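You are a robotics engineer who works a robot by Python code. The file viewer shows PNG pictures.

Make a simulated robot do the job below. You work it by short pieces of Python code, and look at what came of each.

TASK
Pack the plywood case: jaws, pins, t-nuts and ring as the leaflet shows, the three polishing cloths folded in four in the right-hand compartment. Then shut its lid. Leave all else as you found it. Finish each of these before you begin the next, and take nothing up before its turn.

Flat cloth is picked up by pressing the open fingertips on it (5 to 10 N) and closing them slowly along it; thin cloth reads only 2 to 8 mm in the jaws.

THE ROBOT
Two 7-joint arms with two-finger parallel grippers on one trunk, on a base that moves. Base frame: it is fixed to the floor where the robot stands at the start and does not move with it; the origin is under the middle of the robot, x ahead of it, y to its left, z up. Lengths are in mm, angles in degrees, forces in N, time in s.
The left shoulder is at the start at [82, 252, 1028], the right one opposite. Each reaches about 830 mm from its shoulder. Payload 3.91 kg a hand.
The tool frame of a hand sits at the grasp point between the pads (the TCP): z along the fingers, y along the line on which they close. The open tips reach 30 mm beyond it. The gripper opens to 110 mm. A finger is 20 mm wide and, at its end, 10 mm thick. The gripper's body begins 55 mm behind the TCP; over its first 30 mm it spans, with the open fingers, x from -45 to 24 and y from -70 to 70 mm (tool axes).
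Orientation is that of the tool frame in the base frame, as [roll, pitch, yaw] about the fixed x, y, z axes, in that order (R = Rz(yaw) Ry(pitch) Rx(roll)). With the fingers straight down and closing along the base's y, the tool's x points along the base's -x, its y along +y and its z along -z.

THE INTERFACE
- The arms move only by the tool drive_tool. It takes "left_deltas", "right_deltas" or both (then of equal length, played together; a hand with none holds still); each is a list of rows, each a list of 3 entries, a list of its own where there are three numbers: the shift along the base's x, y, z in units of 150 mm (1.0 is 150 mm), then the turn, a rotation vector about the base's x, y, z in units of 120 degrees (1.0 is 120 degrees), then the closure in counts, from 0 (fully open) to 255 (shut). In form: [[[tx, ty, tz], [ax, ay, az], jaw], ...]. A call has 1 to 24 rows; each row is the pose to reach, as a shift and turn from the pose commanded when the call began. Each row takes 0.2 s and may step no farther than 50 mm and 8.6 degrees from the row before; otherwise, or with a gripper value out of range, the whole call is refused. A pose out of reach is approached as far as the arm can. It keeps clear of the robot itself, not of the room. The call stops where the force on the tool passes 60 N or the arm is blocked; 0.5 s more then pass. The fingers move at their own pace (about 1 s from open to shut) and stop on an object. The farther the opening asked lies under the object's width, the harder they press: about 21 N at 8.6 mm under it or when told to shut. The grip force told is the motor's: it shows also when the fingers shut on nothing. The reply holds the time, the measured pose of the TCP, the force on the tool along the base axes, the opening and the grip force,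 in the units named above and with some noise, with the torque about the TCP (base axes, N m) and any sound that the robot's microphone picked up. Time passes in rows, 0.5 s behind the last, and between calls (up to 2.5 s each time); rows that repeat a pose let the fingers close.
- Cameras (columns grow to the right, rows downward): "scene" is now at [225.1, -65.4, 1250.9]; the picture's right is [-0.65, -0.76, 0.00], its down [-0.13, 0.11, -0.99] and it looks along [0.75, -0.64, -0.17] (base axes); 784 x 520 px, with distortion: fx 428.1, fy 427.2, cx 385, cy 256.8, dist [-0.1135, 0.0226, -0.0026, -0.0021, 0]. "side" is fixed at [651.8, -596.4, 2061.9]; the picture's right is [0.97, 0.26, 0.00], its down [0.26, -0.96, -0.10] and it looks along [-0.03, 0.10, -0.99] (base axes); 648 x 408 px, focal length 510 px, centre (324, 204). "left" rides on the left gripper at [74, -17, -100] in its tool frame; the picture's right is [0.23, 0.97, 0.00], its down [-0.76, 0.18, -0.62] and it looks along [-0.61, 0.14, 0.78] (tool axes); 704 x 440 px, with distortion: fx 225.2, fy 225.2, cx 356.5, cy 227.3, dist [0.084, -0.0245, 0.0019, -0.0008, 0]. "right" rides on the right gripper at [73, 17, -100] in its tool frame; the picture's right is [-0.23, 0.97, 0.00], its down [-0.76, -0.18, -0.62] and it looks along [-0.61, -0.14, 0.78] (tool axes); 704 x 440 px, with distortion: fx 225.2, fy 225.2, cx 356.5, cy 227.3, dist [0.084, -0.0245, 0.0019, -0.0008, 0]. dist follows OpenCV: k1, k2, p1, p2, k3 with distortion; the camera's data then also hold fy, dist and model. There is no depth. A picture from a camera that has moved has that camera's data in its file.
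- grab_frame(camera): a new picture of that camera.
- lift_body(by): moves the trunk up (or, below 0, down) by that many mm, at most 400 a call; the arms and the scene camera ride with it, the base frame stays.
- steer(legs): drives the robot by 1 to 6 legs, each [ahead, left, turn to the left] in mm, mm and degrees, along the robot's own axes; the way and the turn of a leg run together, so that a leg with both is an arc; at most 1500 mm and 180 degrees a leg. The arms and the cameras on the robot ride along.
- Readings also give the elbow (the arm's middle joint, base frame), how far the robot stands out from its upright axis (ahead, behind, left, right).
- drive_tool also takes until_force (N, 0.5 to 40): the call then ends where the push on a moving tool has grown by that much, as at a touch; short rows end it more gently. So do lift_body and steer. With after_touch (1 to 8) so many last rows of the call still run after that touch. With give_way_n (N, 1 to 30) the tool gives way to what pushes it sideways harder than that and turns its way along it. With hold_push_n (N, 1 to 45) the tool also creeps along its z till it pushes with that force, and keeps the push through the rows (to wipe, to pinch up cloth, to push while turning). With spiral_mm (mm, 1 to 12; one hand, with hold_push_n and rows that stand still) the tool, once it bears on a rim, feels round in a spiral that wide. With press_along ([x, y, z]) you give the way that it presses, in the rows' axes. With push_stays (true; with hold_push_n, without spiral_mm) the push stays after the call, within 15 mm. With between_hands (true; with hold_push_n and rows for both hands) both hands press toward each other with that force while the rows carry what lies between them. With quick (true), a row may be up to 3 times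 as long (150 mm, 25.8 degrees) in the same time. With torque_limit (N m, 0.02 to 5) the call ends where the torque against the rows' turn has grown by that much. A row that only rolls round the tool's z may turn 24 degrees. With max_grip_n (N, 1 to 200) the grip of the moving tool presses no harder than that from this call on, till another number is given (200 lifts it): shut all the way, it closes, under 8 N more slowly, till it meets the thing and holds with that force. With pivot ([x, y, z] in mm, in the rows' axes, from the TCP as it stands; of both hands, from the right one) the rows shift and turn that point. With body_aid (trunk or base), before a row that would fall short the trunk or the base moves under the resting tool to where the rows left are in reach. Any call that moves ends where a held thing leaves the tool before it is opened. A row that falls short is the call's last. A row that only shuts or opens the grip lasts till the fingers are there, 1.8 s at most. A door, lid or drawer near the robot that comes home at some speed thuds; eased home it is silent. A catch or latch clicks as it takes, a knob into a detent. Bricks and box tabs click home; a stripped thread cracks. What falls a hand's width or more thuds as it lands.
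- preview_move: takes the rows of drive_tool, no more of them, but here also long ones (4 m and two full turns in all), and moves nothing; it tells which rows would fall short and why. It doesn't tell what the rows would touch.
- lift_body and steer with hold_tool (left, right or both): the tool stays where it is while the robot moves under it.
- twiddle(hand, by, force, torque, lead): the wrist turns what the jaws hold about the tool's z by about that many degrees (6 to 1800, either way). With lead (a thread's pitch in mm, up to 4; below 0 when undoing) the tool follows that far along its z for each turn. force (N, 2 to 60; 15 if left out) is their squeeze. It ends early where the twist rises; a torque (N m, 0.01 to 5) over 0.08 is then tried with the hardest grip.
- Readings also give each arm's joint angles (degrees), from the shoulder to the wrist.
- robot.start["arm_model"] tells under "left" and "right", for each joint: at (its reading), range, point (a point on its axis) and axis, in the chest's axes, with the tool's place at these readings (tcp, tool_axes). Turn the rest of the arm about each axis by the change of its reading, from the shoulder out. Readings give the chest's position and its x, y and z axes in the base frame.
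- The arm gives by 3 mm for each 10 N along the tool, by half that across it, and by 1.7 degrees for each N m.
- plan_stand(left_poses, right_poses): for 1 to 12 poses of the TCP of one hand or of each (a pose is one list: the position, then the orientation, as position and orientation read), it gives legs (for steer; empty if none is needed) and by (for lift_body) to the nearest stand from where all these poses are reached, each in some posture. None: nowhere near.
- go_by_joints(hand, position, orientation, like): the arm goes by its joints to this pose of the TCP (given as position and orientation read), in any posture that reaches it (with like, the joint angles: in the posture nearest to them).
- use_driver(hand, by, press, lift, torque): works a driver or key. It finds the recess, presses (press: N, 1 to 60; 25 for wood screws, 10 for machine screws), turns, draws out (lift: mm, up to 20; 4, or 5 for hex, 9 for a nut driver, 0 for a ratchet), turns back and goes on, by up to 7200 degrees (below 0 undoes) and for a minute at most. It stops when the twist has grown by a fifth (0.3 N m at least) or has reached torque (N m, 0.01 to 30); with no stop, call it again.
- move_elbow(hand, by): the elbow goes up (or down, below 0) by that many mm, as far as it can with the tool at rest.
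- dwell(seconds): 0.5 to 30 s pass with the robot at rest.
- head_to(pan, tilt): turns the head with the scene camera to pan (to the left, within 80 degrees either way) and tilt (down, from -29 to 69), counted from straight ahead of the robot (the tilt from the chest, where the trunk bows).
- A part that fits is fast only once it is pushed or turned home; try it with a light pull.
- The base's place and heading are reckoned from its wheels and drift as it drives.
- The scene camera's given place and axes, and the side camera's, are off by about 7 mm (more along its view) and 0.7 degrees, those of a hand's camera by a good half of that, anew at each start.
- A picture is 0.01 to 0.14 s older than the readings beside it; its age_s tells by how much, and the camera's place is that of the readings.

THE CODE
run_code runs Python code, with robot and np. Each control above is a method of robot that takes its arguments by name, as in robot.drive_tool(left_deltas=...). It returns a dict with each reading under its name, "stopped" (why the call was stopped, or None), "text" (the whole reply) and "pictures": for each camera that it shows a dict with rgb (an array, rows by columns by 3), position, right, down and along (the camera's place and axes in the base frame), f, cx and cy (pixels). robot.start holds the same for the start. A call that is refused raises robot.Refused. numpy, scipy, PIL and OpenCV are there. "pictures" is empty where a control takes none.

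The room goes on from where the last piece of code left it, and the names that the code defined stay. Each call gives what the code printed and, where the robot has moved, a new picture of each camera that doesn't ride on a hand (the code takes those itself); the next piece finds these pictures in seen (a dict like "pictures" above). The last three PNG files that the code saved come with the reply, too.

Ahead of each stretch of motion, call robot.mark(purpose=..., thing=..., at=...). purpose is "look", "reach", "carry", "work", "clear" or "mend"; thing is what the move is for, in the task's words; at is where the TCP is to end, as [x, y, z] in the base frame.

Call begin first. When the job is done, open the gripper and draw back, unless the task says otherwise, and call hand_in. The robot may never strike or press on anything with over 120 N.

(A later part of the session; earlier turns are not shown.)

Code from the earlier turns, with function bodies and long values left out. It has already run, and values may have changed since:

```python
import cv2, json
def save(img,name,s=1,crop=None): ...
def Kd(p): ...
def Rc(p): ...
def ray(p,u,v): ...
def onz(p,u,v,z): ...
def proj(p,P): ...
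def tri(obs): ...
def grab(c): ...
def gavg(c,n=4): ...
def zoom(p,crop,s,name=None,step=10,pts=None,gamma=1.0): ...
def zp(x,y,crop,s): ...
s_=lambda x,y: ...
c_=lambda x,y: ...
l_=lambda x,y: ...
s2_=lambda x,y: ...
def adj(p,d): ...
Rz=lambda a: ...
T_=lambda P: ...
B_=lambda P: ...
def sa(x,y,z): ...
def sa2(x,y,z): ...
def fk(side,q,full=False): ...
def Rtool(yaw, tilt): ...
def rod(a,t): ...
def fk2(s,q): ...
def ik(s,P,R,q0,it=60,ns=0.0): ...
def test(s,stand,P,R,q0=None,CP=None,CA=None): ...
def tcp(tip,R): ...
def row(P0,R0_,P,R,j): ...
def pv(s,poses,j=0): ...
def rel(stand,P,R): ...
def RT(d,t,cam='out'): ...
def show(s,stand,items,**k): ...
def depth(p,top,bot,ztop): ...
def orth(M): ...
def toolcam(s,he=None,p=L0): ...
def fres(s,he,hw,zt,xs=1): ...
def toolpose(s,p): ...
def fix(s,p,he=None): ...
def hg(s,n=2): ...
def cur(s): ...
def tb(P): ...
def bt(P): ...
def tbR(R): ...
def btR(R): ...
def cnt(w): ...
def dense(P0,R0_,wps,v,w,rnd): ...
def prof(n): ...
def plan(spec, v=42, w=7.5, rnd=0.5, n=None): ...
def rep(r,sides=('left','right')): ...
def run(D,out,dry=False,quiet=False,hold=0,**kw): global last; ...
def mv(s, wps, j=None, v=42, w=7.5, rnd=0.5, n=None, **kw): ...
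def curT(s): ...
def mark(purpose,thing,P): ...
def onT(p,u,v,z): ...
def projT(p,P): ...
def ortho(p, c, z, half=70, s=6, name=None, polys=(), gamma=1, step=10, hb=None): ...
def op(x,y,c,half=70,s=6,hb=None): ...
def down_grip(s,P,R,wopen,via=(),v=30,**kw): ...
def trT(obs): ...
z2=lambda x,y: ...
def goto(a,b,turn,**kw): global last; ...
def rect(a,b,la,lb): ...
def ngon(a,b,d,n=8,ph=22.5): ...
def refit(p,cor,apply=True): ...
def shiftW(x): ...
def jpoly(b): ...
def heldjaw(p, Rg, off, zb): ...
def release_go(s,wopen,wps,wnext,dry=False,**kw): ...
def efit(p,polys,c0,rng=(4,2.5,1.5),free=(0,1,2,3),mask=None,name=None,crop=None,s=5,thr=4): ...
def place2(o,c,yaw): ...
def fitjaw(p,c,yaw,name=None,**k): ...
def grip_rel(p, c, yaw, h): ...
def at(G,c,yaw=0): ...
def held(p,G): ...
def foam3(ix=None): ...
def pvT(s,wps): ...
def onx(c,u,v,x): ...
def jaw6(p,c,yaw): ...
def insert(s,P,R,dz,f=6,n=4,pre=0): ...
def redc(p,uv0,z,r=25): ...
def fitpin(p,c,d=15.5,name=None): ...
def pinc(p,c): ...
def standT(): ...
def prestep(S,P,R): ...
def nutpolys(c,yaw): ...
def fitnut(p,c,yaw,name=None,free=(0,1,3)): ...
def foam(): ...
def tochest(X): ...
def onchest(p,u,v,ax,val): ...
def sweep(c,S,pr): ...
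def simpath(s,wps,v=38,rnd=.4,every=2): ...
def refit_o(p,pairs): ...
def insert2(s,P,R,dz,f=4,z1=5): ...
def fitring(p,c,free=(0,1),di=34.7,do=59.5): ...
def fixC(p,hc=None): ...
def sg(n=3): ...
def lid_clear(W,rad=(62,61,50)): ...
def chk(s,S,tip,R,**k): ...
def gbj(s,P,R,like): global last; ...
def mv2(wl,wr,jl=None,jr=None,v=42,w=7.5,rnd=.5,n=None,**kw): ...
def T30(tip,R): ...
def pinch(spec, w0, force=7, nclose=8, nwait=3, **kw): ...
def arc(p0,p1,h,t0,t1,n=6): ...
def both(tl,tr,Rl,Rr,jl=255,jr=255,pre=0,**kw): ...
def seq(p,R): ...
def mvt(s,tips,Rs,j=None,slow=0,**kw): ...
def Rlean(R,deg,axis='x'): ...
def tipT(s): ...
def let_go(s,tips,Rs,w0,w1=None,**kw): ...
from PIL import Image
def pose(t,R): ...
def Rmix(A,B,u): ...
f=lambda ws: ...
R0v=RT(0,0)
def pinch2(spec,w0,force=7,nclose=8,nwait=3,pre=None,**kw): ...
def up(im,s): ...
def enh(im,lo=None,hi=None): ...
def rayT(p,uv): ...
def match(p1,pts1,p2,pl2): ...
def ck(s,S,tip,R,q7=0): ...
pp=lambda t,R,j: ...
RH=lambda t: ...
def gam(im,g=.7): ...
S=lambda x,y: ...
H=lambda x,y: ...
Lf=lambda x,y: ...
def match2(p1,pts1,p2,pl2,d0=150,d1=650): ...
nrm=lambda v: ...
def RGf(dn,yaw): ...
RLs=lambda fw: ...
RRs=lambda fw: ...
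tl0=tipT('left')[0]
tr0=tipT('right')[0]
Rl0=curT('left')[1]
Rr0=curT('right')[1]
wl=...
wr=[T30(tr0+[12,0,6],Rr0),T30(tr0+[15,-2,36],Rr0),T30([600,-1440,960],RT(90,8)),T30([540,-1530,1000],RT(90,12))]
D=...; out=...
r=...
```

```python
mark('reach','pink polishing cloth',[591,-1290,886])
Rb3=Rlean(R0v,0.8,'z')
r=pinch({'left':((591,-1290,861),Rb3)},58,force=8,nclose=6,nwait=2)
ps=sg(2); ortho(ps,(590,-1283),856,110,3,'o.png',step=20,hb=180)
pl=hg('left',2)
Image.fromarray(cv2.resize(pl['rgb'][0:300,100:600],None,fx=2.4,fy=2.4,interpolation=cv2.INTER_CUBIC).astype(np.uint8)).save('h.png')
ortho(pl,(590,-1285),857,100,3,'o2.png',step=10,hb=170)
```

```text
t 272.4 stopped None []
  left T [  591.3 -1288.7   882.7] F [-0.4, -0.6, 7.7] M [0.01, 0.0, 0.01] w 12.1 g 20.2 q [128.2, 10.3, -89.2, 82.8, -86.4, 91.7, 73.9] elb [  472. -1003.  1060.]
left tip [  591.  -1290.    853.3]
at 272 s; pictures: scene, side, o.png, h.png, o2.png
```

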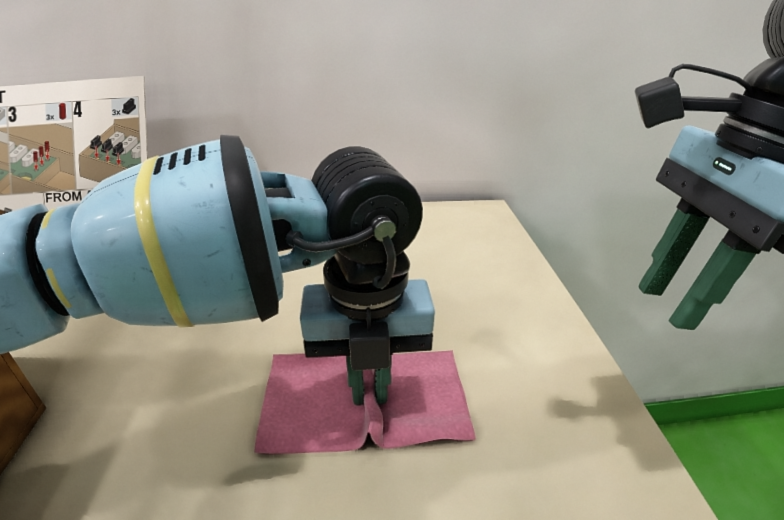

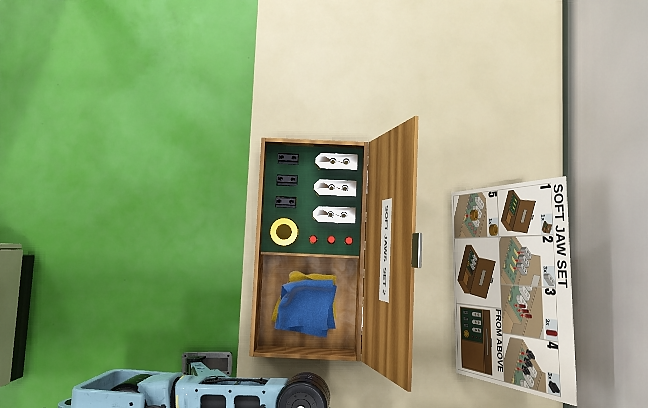

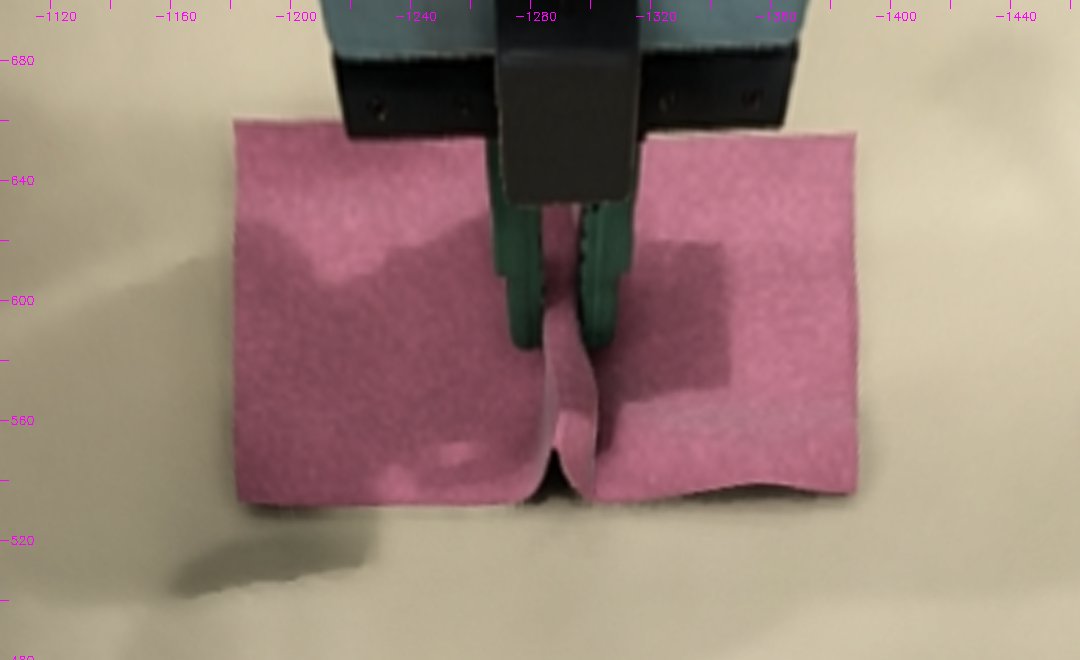

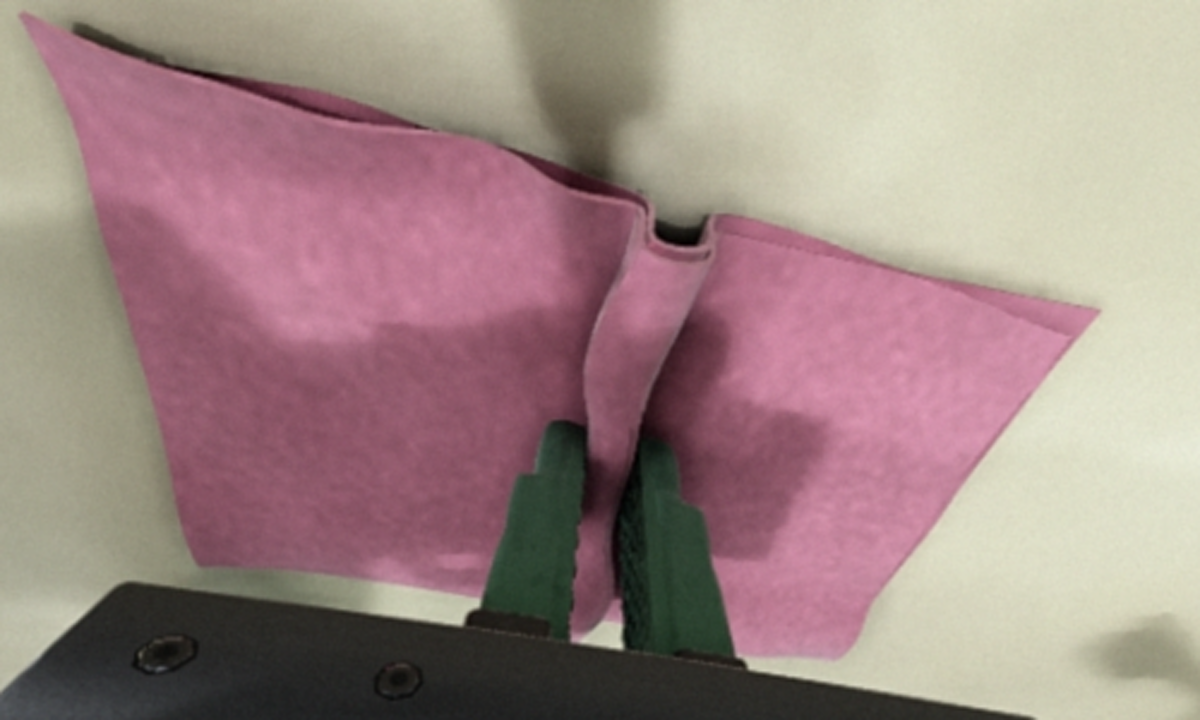

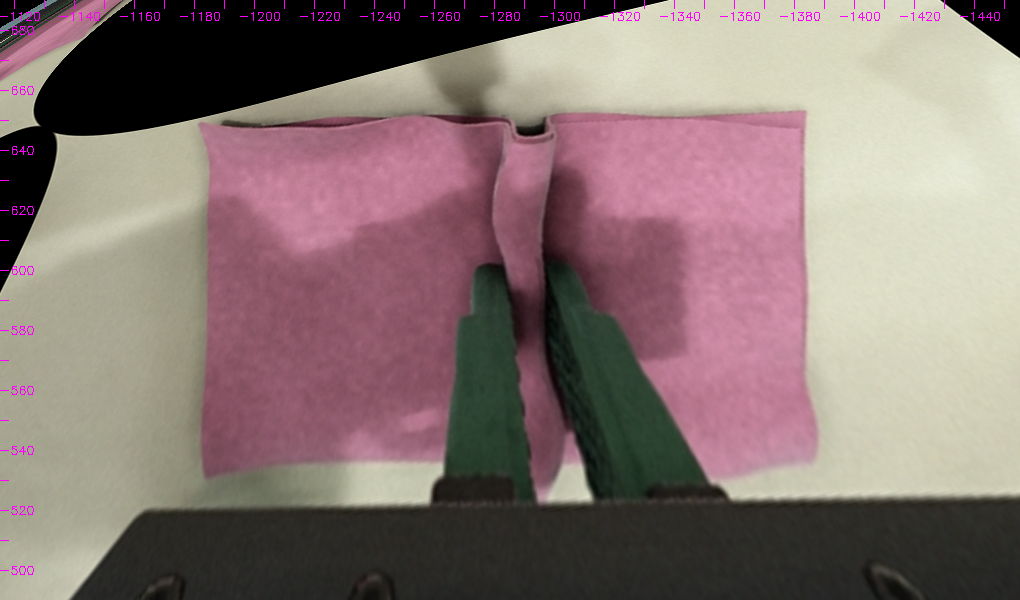

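```python
t=tipT('left')[0]
tips1=[t+[0,0,60],(575,-1280,975),(510,-1170,1000),(472,-1060,1000)]; Rs1=[Rb3,Rb3,R0v,R0v]
tips2=[(470,-1000,990),(466,-935,980),(465,-890,965),(465,-855,942),(465,-825,920),(465,-803,908)]; Rs2=[Rlean(R0v,d) for d in (0,-3,-6,-9,-11,-12)]
w=[T30(a,b) for a,b in zip(tips1+tips2,Rs1+Rs2)]
simpath('left',w,every=3); rr=pvT('left',w)
mark('carry','pink polishing cloth',[472,-1060,1030])
r=mvt('left',tips1,Rs1,slow=1,v=28)
last=robot.head_to(pan=48,tilt=30)
ps=sg(3); pl=hg('left',2)
im=cv2.resize(ps['rgb'].astype(np.uint8),None,fx=1.6,fy=1.6,interpolation=cv2.INTER_CUBIC)
CC=[(348,-950,945),(585,-950,945),(348,-475,945),(585,-475,945),(348,-950,853),(585,-950,853),(652,-950,1173),(652,-475,1173)]
for v_ in CC:
    u_=np.array(projT(ps,np.array(v_,float))).ravel(); print(v_,u_.round(1)); cv2.circle(im,tuple(int(x) for x in (u_+.5)*1.6),4,(255,0,0),1)
Image.fromarray(im).save('s.png')
Image.fromarray(cv2.resize(pl['rgb'],None,fx=1.8,fy=1.8,interpolation=cv2.INTER_CUBIC).astype(np.uint8)).save('h.png')
```

```text
0 [  591. -1290.   891.] 0 [131.  10. -92.  82. -83.  90.  74.] elb [  470. -1005.  1076.] cam [  663. -1271.   992.] [99, 100, 290]
3 [  580. -1283.   985.] 0 [142.  10. -91.  81. -73.  95.  72.] elb [  455. -1003.  1139.] cam [  653. -1264.  1086.] [127, 127, 285]
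6 [  529. -1203.  1023.] 0 [147.  26. -88.  99. -68.  98.  76.] elb [ 428. -916. 1157.] cam [  603. -1185.  1123.] [150, 134, 222]
9 [  486. -1101.  1030.] 0 [147.  44. -84. 114. -65. 103.  74.] elb [ 378. -823. 1140.] cam [  560. -1084.  1130.] [194, 148, 159]
12 [ 469. -993. 1019.] 0 [144.  62. -81. 119. -68. 108.  62.] elb [ 308. -751. 1102.] cam [ 543. -975. 1119.] [251, 153, 113]
15 [ 465. -885.  992.] 0 [133.  79. -74. 115. -72. 108.  41.] elb [ 228. -710. 1058.] cam [ 539. -857. 1090.] [317, 165, 104]
18 [ 465. -803.  941.] 0 [117.  89. -66. 107. -74. 101.  21.] elb [ 175. -699. 1043.] cam [ 539. -766. 1036.] [364, 164, 90]
19 [ 465. -797.  937.] 0 [113.  90. -64. 106. -74. 101.  20.] elb [ 173. -699. 1043.] cam [ 539. -759. 1032.] [366, 164, 89]
every row is in reach
t 276.2 stopped None []
  left T [  472.1 -1058.9  1025.2] F [-0.2, -0.4, -0.6] M [0.05, -0.01, 0.02] w 12.1 g 20.0 q [143.9, 51.3, -79.4, 118.2, -65.7, 106.7, 72.0] elb [ 358. -791. 1118.]
(348, -950, 945) [242.5 387.5]
(585, -950, 945) [436.  281.2]
(348, -475, 945) [108.3 211.4]
(585, -475, 945) [243.9 175.2]
(348, -950, 853) [260.6 453.7]
(585, -950, 853) [431.  342.4]
(652, -950, 1173) [495.3  61.1]
(652, -475, 1173) [261.   40.3]
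at 278 s; pictures: scene, side, s.png, h.png
```

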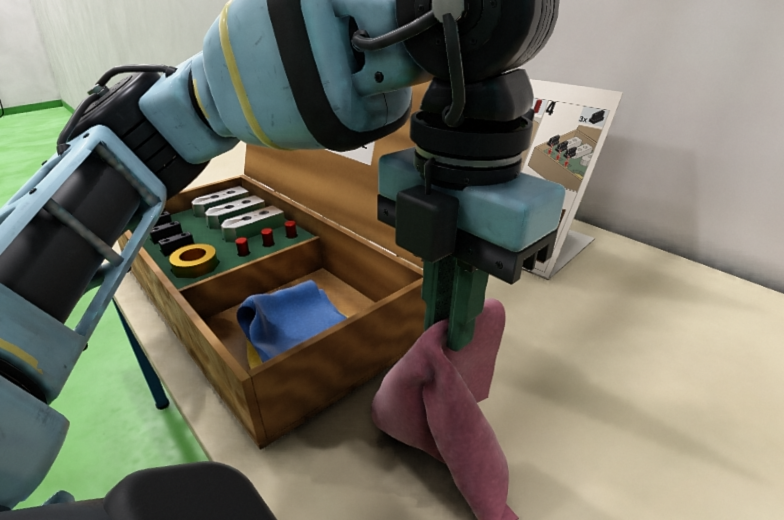

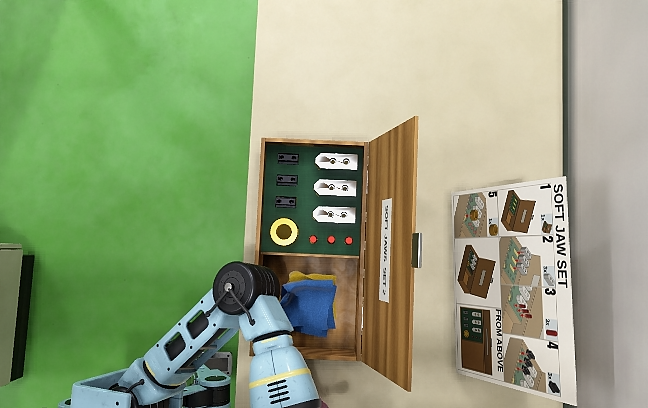

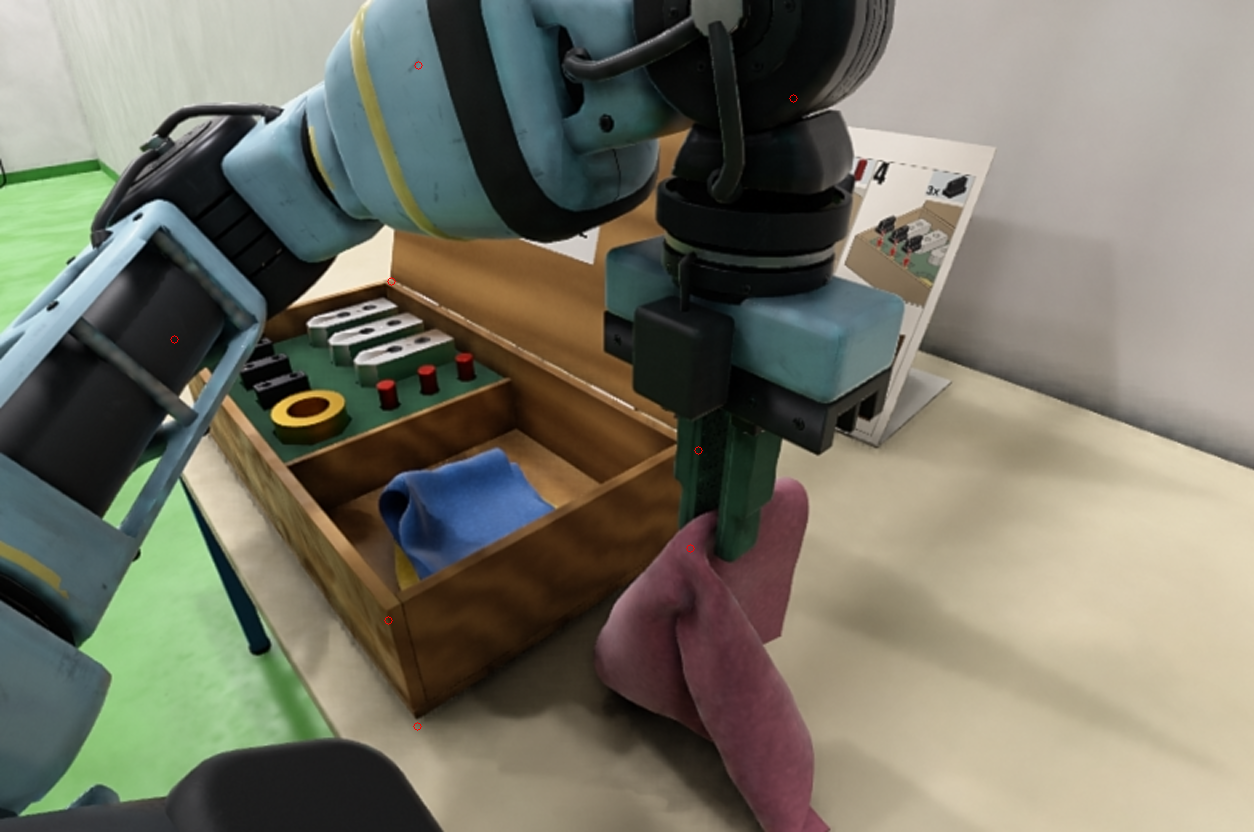

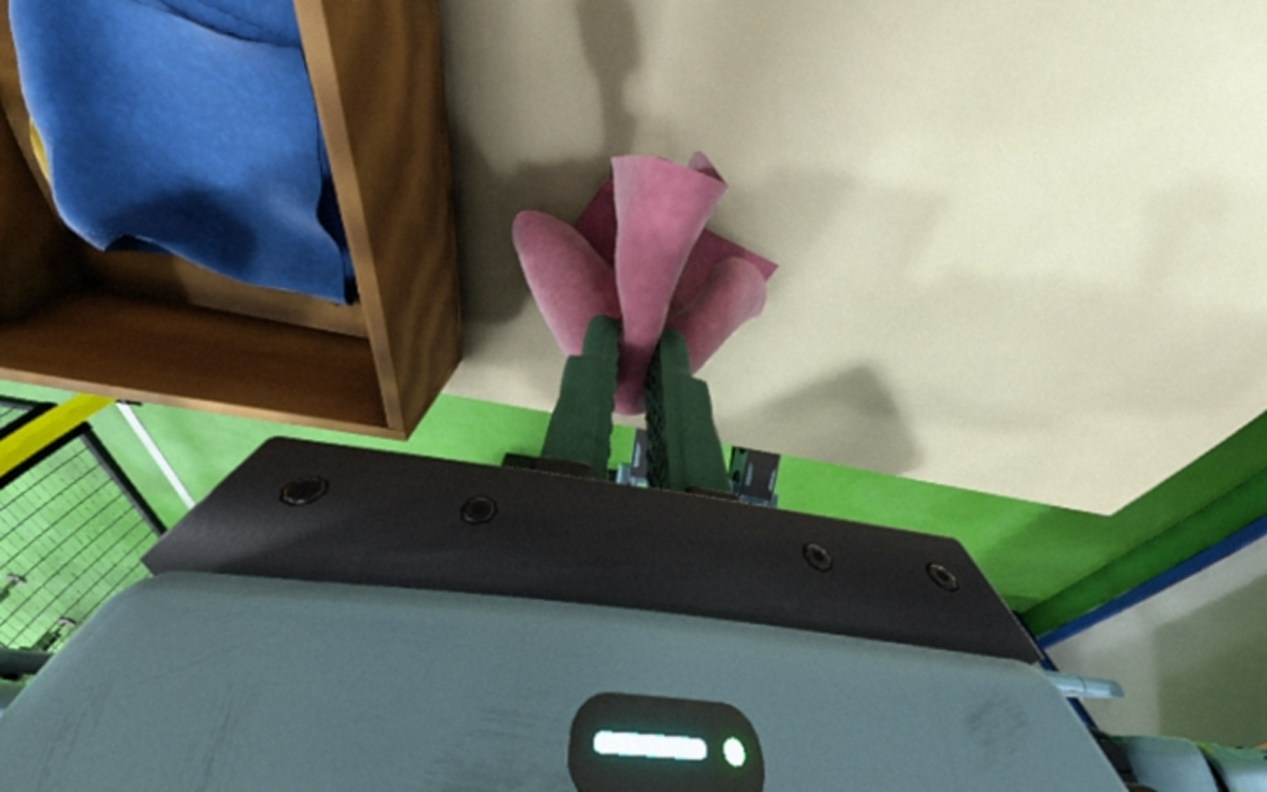

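```python
ps=sg(5); pl=hg('left',5); pd=gavg('side')
Image.fromarray(enh(gam(up(ps['rgb'][240:400,170:400],5)))).save('s.png')
Image.fromarray(enh(gam(up(pl['rgb'][0:260,0:460],2.7)))).save('h.png')
Image.fromarray(enh(gam(up(ps['rgb'][260:520,330:560],4)))).save('s2.png')
```

```text
at 278 s; pictures: s.png, h.png, s2.png
```

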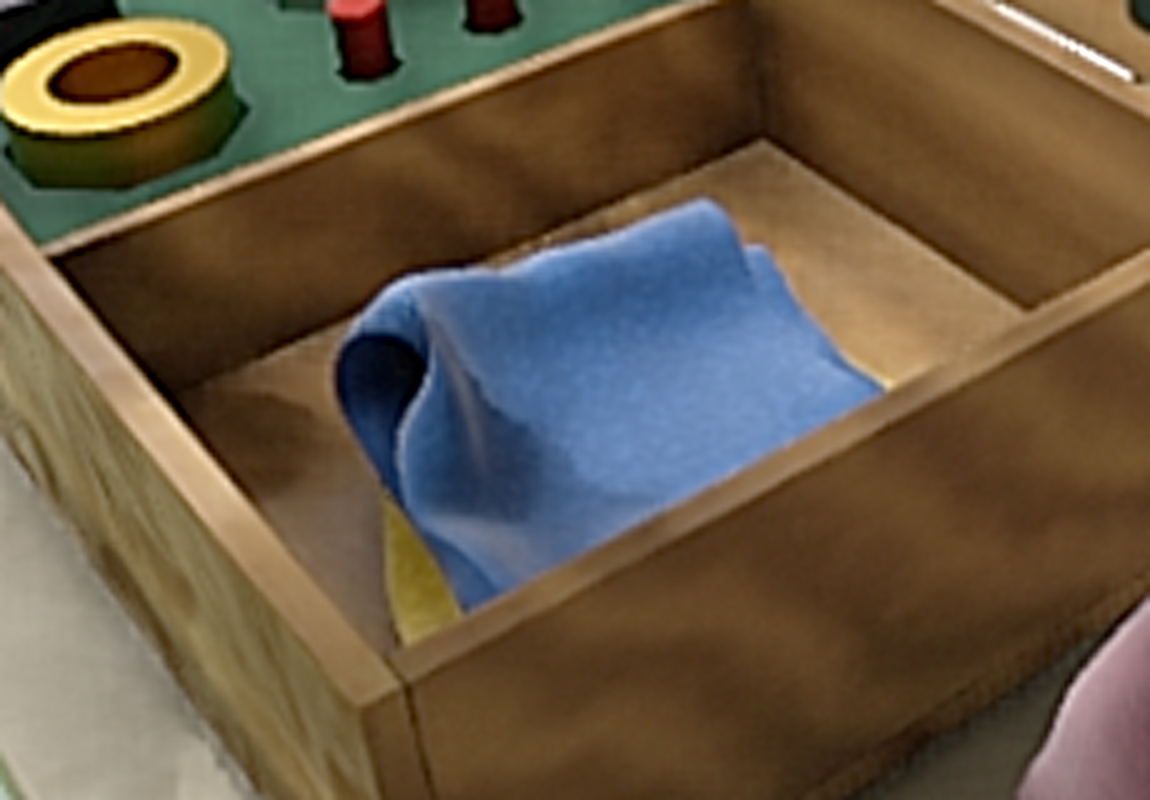

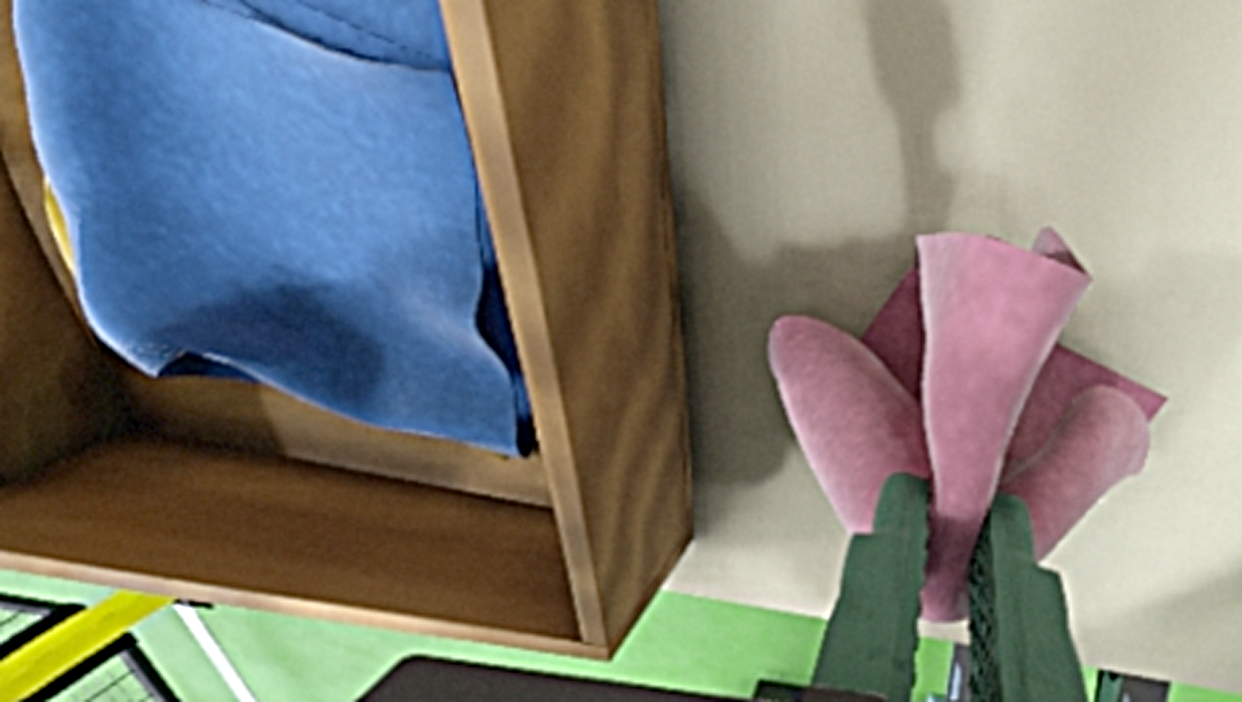

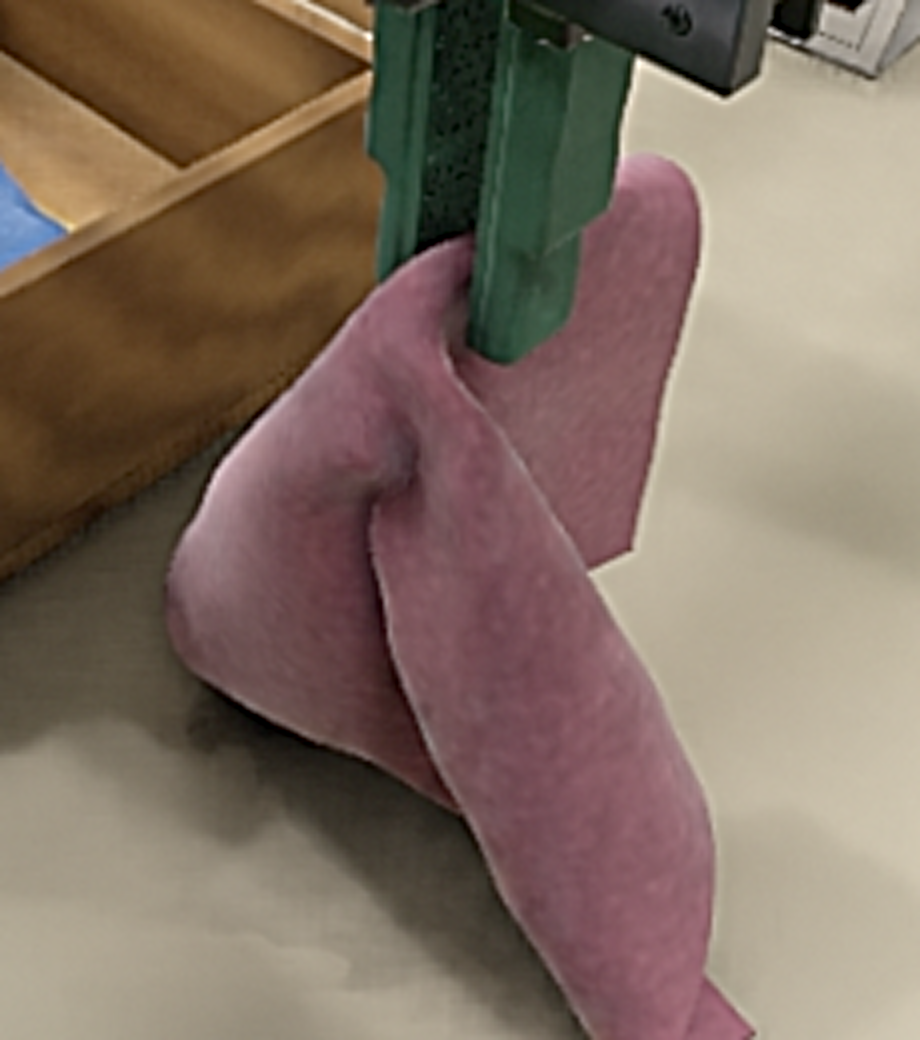

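```python
S=lambda x,y:(170+(x+.5)/5-.5,240+(y+.5)/5-.5); Lf=lambda x,y:((x+.5)/2.7-.5,(y+.5)/2.7-.5)
for nm,a,b in [('case corner',(365,705),(610,657)),('blue spine near',(415,340),(170,362)),('case foot',None,None)][:2]:
    X,res=tri([(ps,*S(*a)),(pl,*Lf(*b))]); print(nm,bt(X).round(1),res)
print('corner by left',onT(pl,*Lf(610,657),945).round(1),onT(pl,*Lf(692,538),853).round(1),'by scene',onT(ps,*S(365,705),945).round(1))
mark('carry','pink polishing cloth',[465,-880,996])
r=mvt('left',[(469,-1000,985),(466,-940,970),(465,-885,966)],[Rlean(R0v,d) for d in (-2,-7,-11)],v=18)
ps=sg(3); pl=hg('left',3)
Image.fromarray(enh(gam(up(ps['rgb'][200:440,170:450],4.2)))).save('s.png')
Image.fromarray(enh(up(pl['rgb'][0:320,150:600],2.7))).save('h.png')
```

```text
case corner [ 351.1 -947.6  946.9] [2. 2.]
blue spine near [ 422.1 -816.2  914.2] [0.1 0.1]
corner by left [ 351.  -948.8  945. ] [ 348.2 -947.9  853. ] by scene [ 351.6 -943.   945. ]
t 280.6 stopped None []
  left T [ 465.1 -877.9  995.1] F [0.0, -0.5, -0.7] M [-0.01, -0.02, 0.01] w 12.1 g 19.9 q [134.5, 81.4, -74.5, 113.1, -68.7, 106.5, 37.9] elb [ 218. -706. 1056.]
at 281 s; pictures: scene, side, s.png, h.png
```

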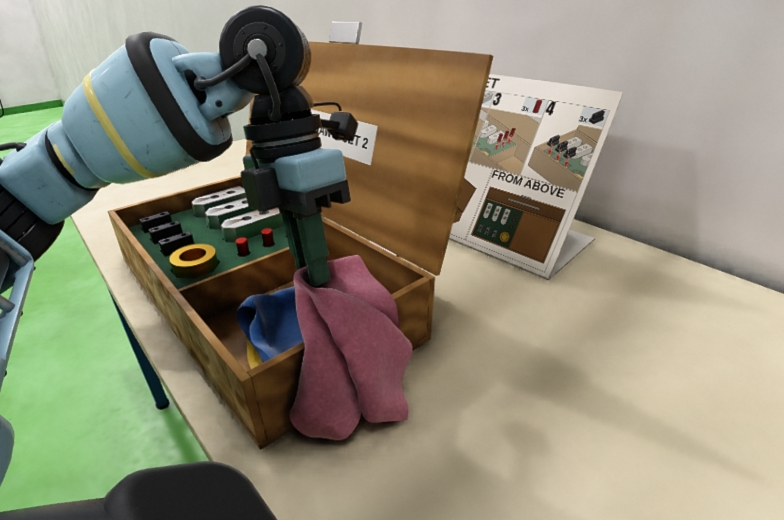

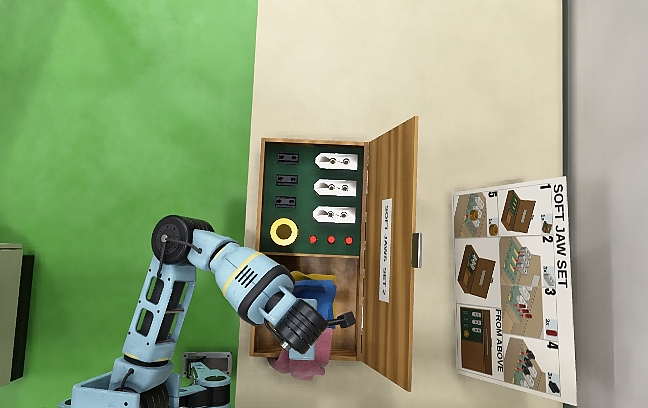

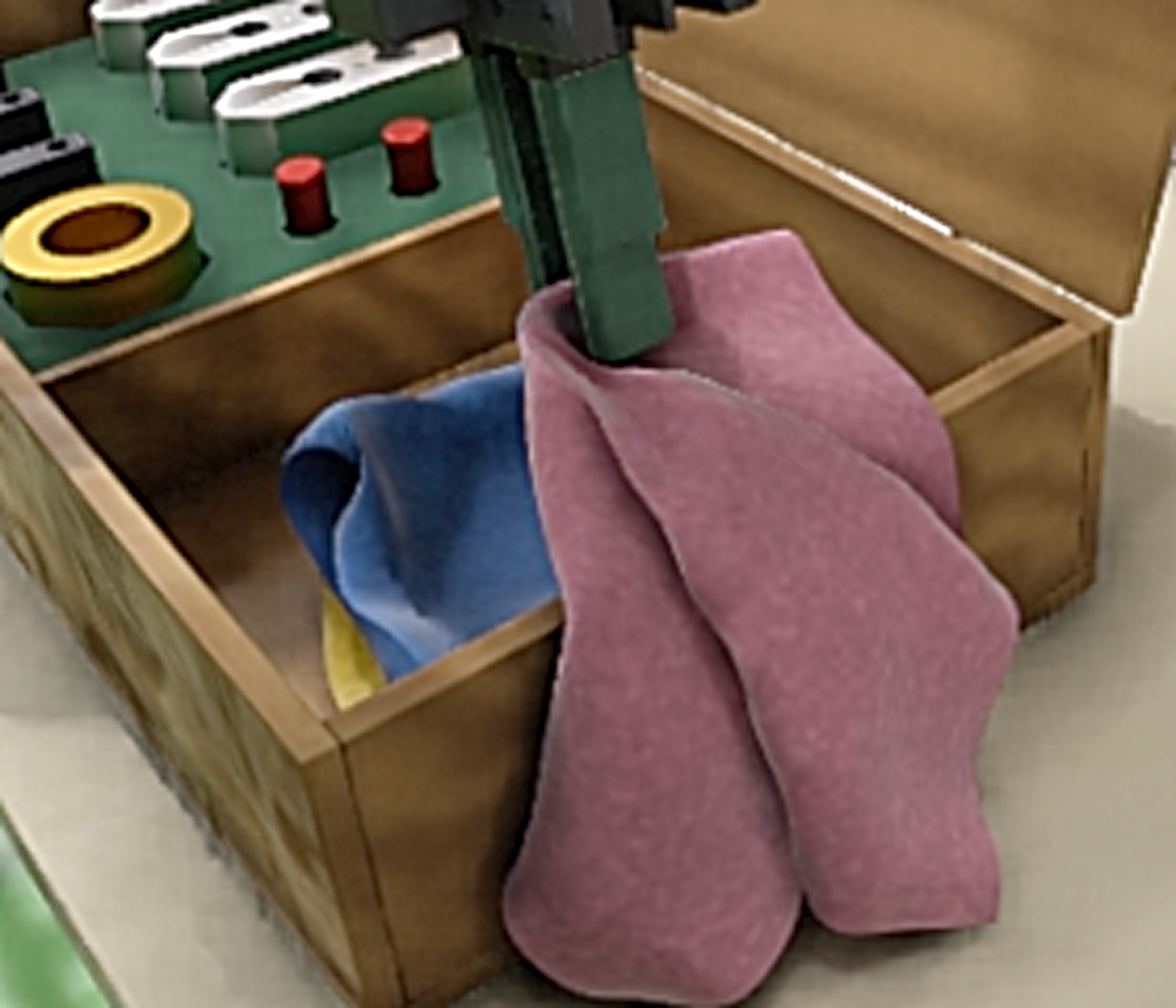

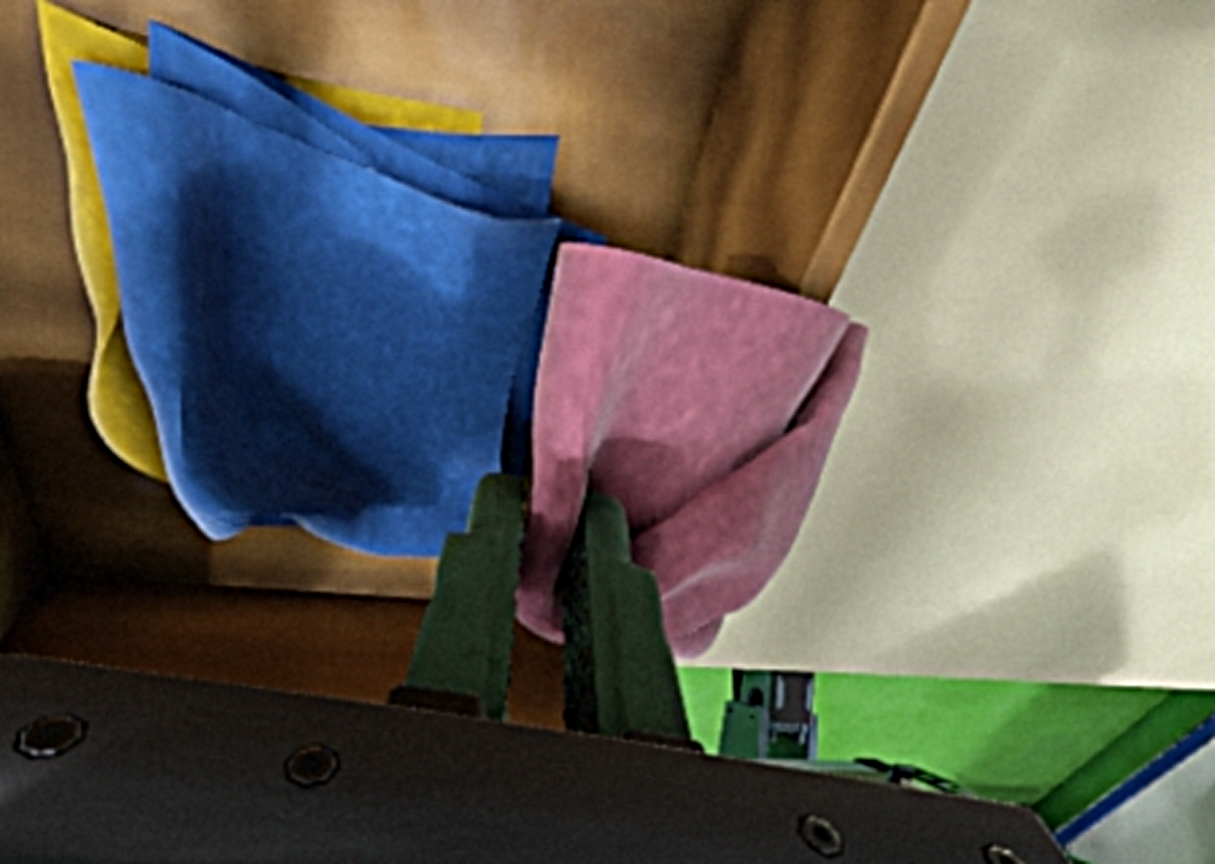

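```python
tips=[(466,-915,995),(472,-1040,1012),(480,-1190,1008),(480,-1228,990),(480,-1205,962),(480,-1155,912),(480,-1108,874)]
Rs=[Rlean(R0v,d) for d in (-9,-3,0,0,-4,-9,-12)]
w=[T30(a,b) for a,b in zip(tips,Rs)]
rr=pvT('left',w)
mark('mend','pink polishing cloth',w[-1][0])
r=mvt('left',tips,Rs,v=26)
last=robot.head_to(pan=25,tilt=44)
ps=sg(3); pl=hg('left',3)
ortho(ps,(480,-1170),860,110,5,'s.png',step=10,hb=120)
Image.fromarray(enh(up(pl['rgb'][0:320,200:600],3))).save('h.png')
ortho(pl,(480,-1170),860,110,5,'o.png',step=10,hb=120)
```

```text
every row is in reach
t 286.1 stopped None []
  left T [  479.8 -1100.2   902.3] F [0.1, 0.0, -0.6] M [-0.02, 0.01, 0.01] w 12.1 g 19.8 q [128.3, 54.7, -84.1, 125.8, -78.6, 84.1, 71.9] elb [ 358. -778. 1052.]
at 287 s; pictures: scene, side, s.png, h.png, o.png
```

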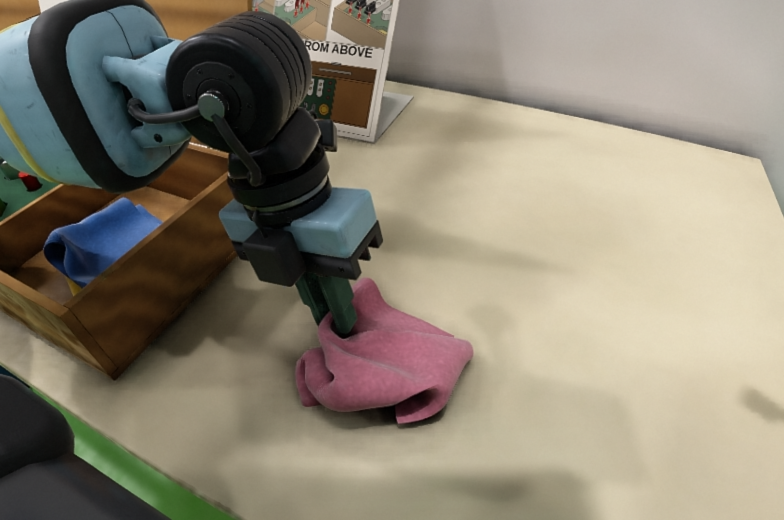

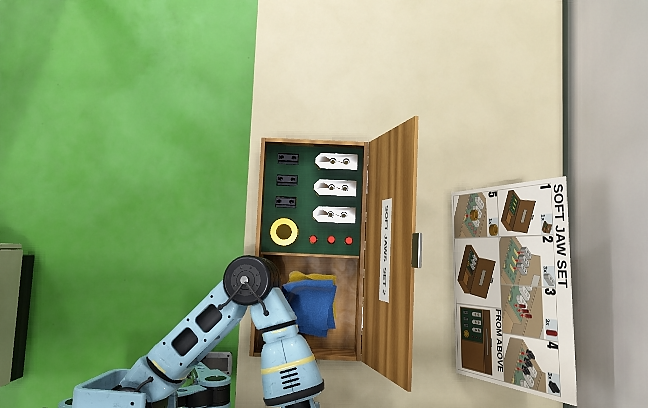

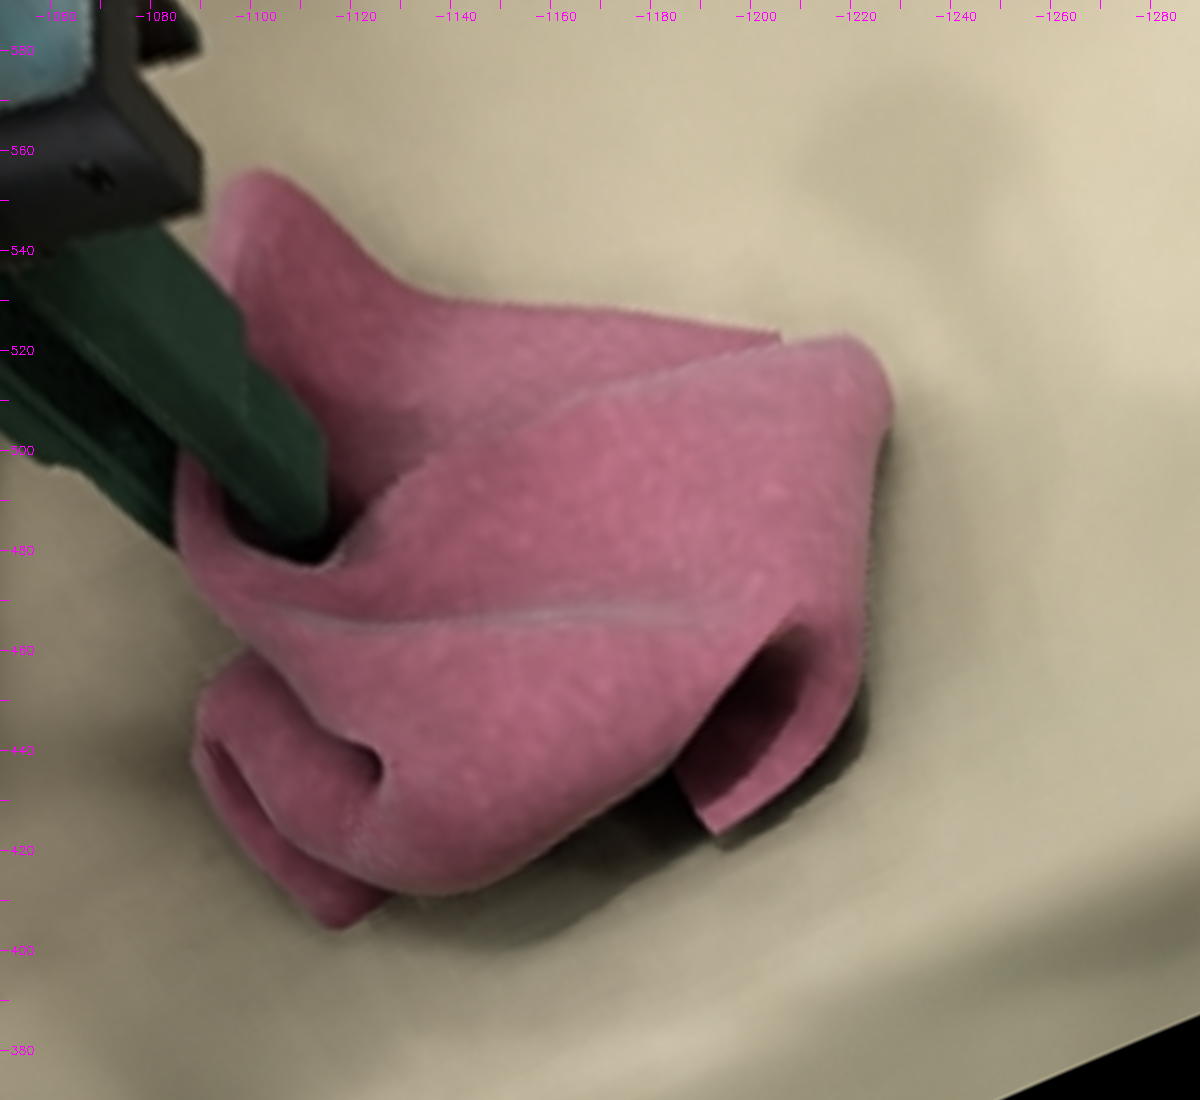

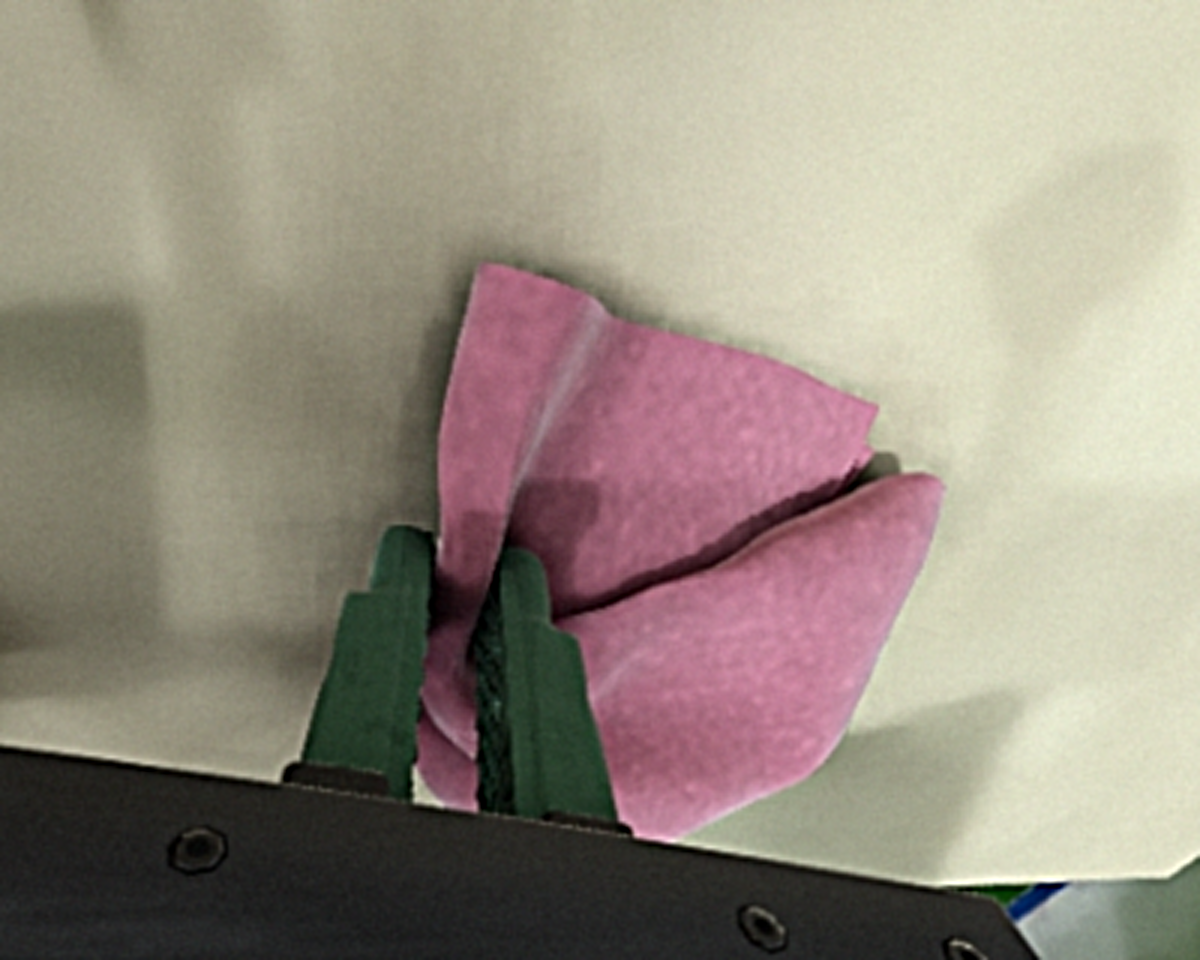

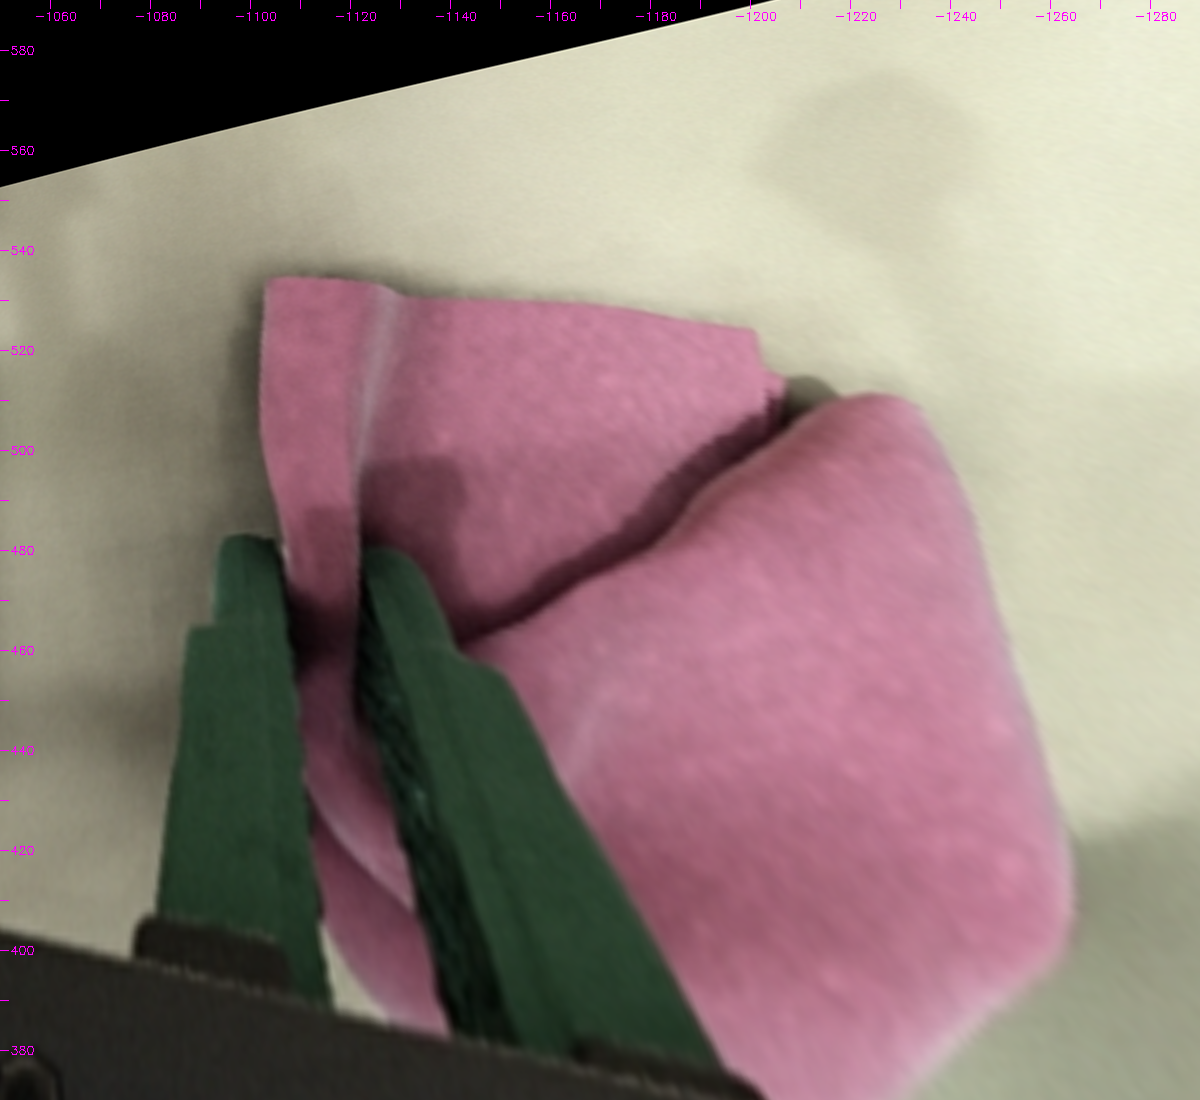

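```python
RSf=lambda fw,ln:Rlean(Rlean(R0v,ln),-fw,'y')
t=tipT('left')[0]
w=[T30(t+[8,-1,3],RSf(-3,-11)),T30([518,-1112,877],RSf(-15,-10))]
simpath('left',w+[T30([520,-1112,858],RSf(-15,-10))],every=2)
mark('mend','pink polishing cloth',w[-1][0])
D,out=plan({'left':(f(w),cnt(34))},16,7.5,.5)
out['left']=[(D['left'][0],D['left'][1],cnt(34))]*2+out['left']
r=run(D,out)
ps=sg(3); pl=hg('left',3)
ortho(ps,(480,-1160),860,100,5,'s.png',step=10,hb=110)
Image.fromarray(enh(up(pl['rgb'][60:320,220:560],3.6))).save('h.png')
ortho(pl,(490,-1150),865,80,6,'o.png',step=10,hb=90); print(tipT('left')[0])
```

```text
0 [  486. -1103.   905.] 0 [128.  53. -83. 123. -77.  87.  71.] elb [ 367. -786. 1050.] cam [  563. -1066.   997.] [181, 104, 123]
2 [  525. -1107.   896.] 0 [128.  45. -88. 105. -68.  92.  63.] elb [ 398. -820. 1052.] cam [  620. -1072.   970.] [152, 50, 85]
3 [  528. -1107.   887.] 0 [128.  44. -89. 105. -69.  91.  63.] elb [ 400. -821. 1050.] cam [  624. -1072.   960.] [150, 46, 82]
t 289.4 stopped None []
  left T [  525.8 -1105.5   904.3] F [-0.1, -0.2, -0.8] M [-0.01, 0.0, 0.02] w 34.1 g 0.1 q [126.9, 44.5, -85.9, 104.6, -68.5, 93.5, 63.5] elb [ 397. -821. 1054.]
[  517.98603685 -1111.86473801   876.4711252 ]
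at 289 s; pictures: scene, side, s.png, h.png, o.png
```

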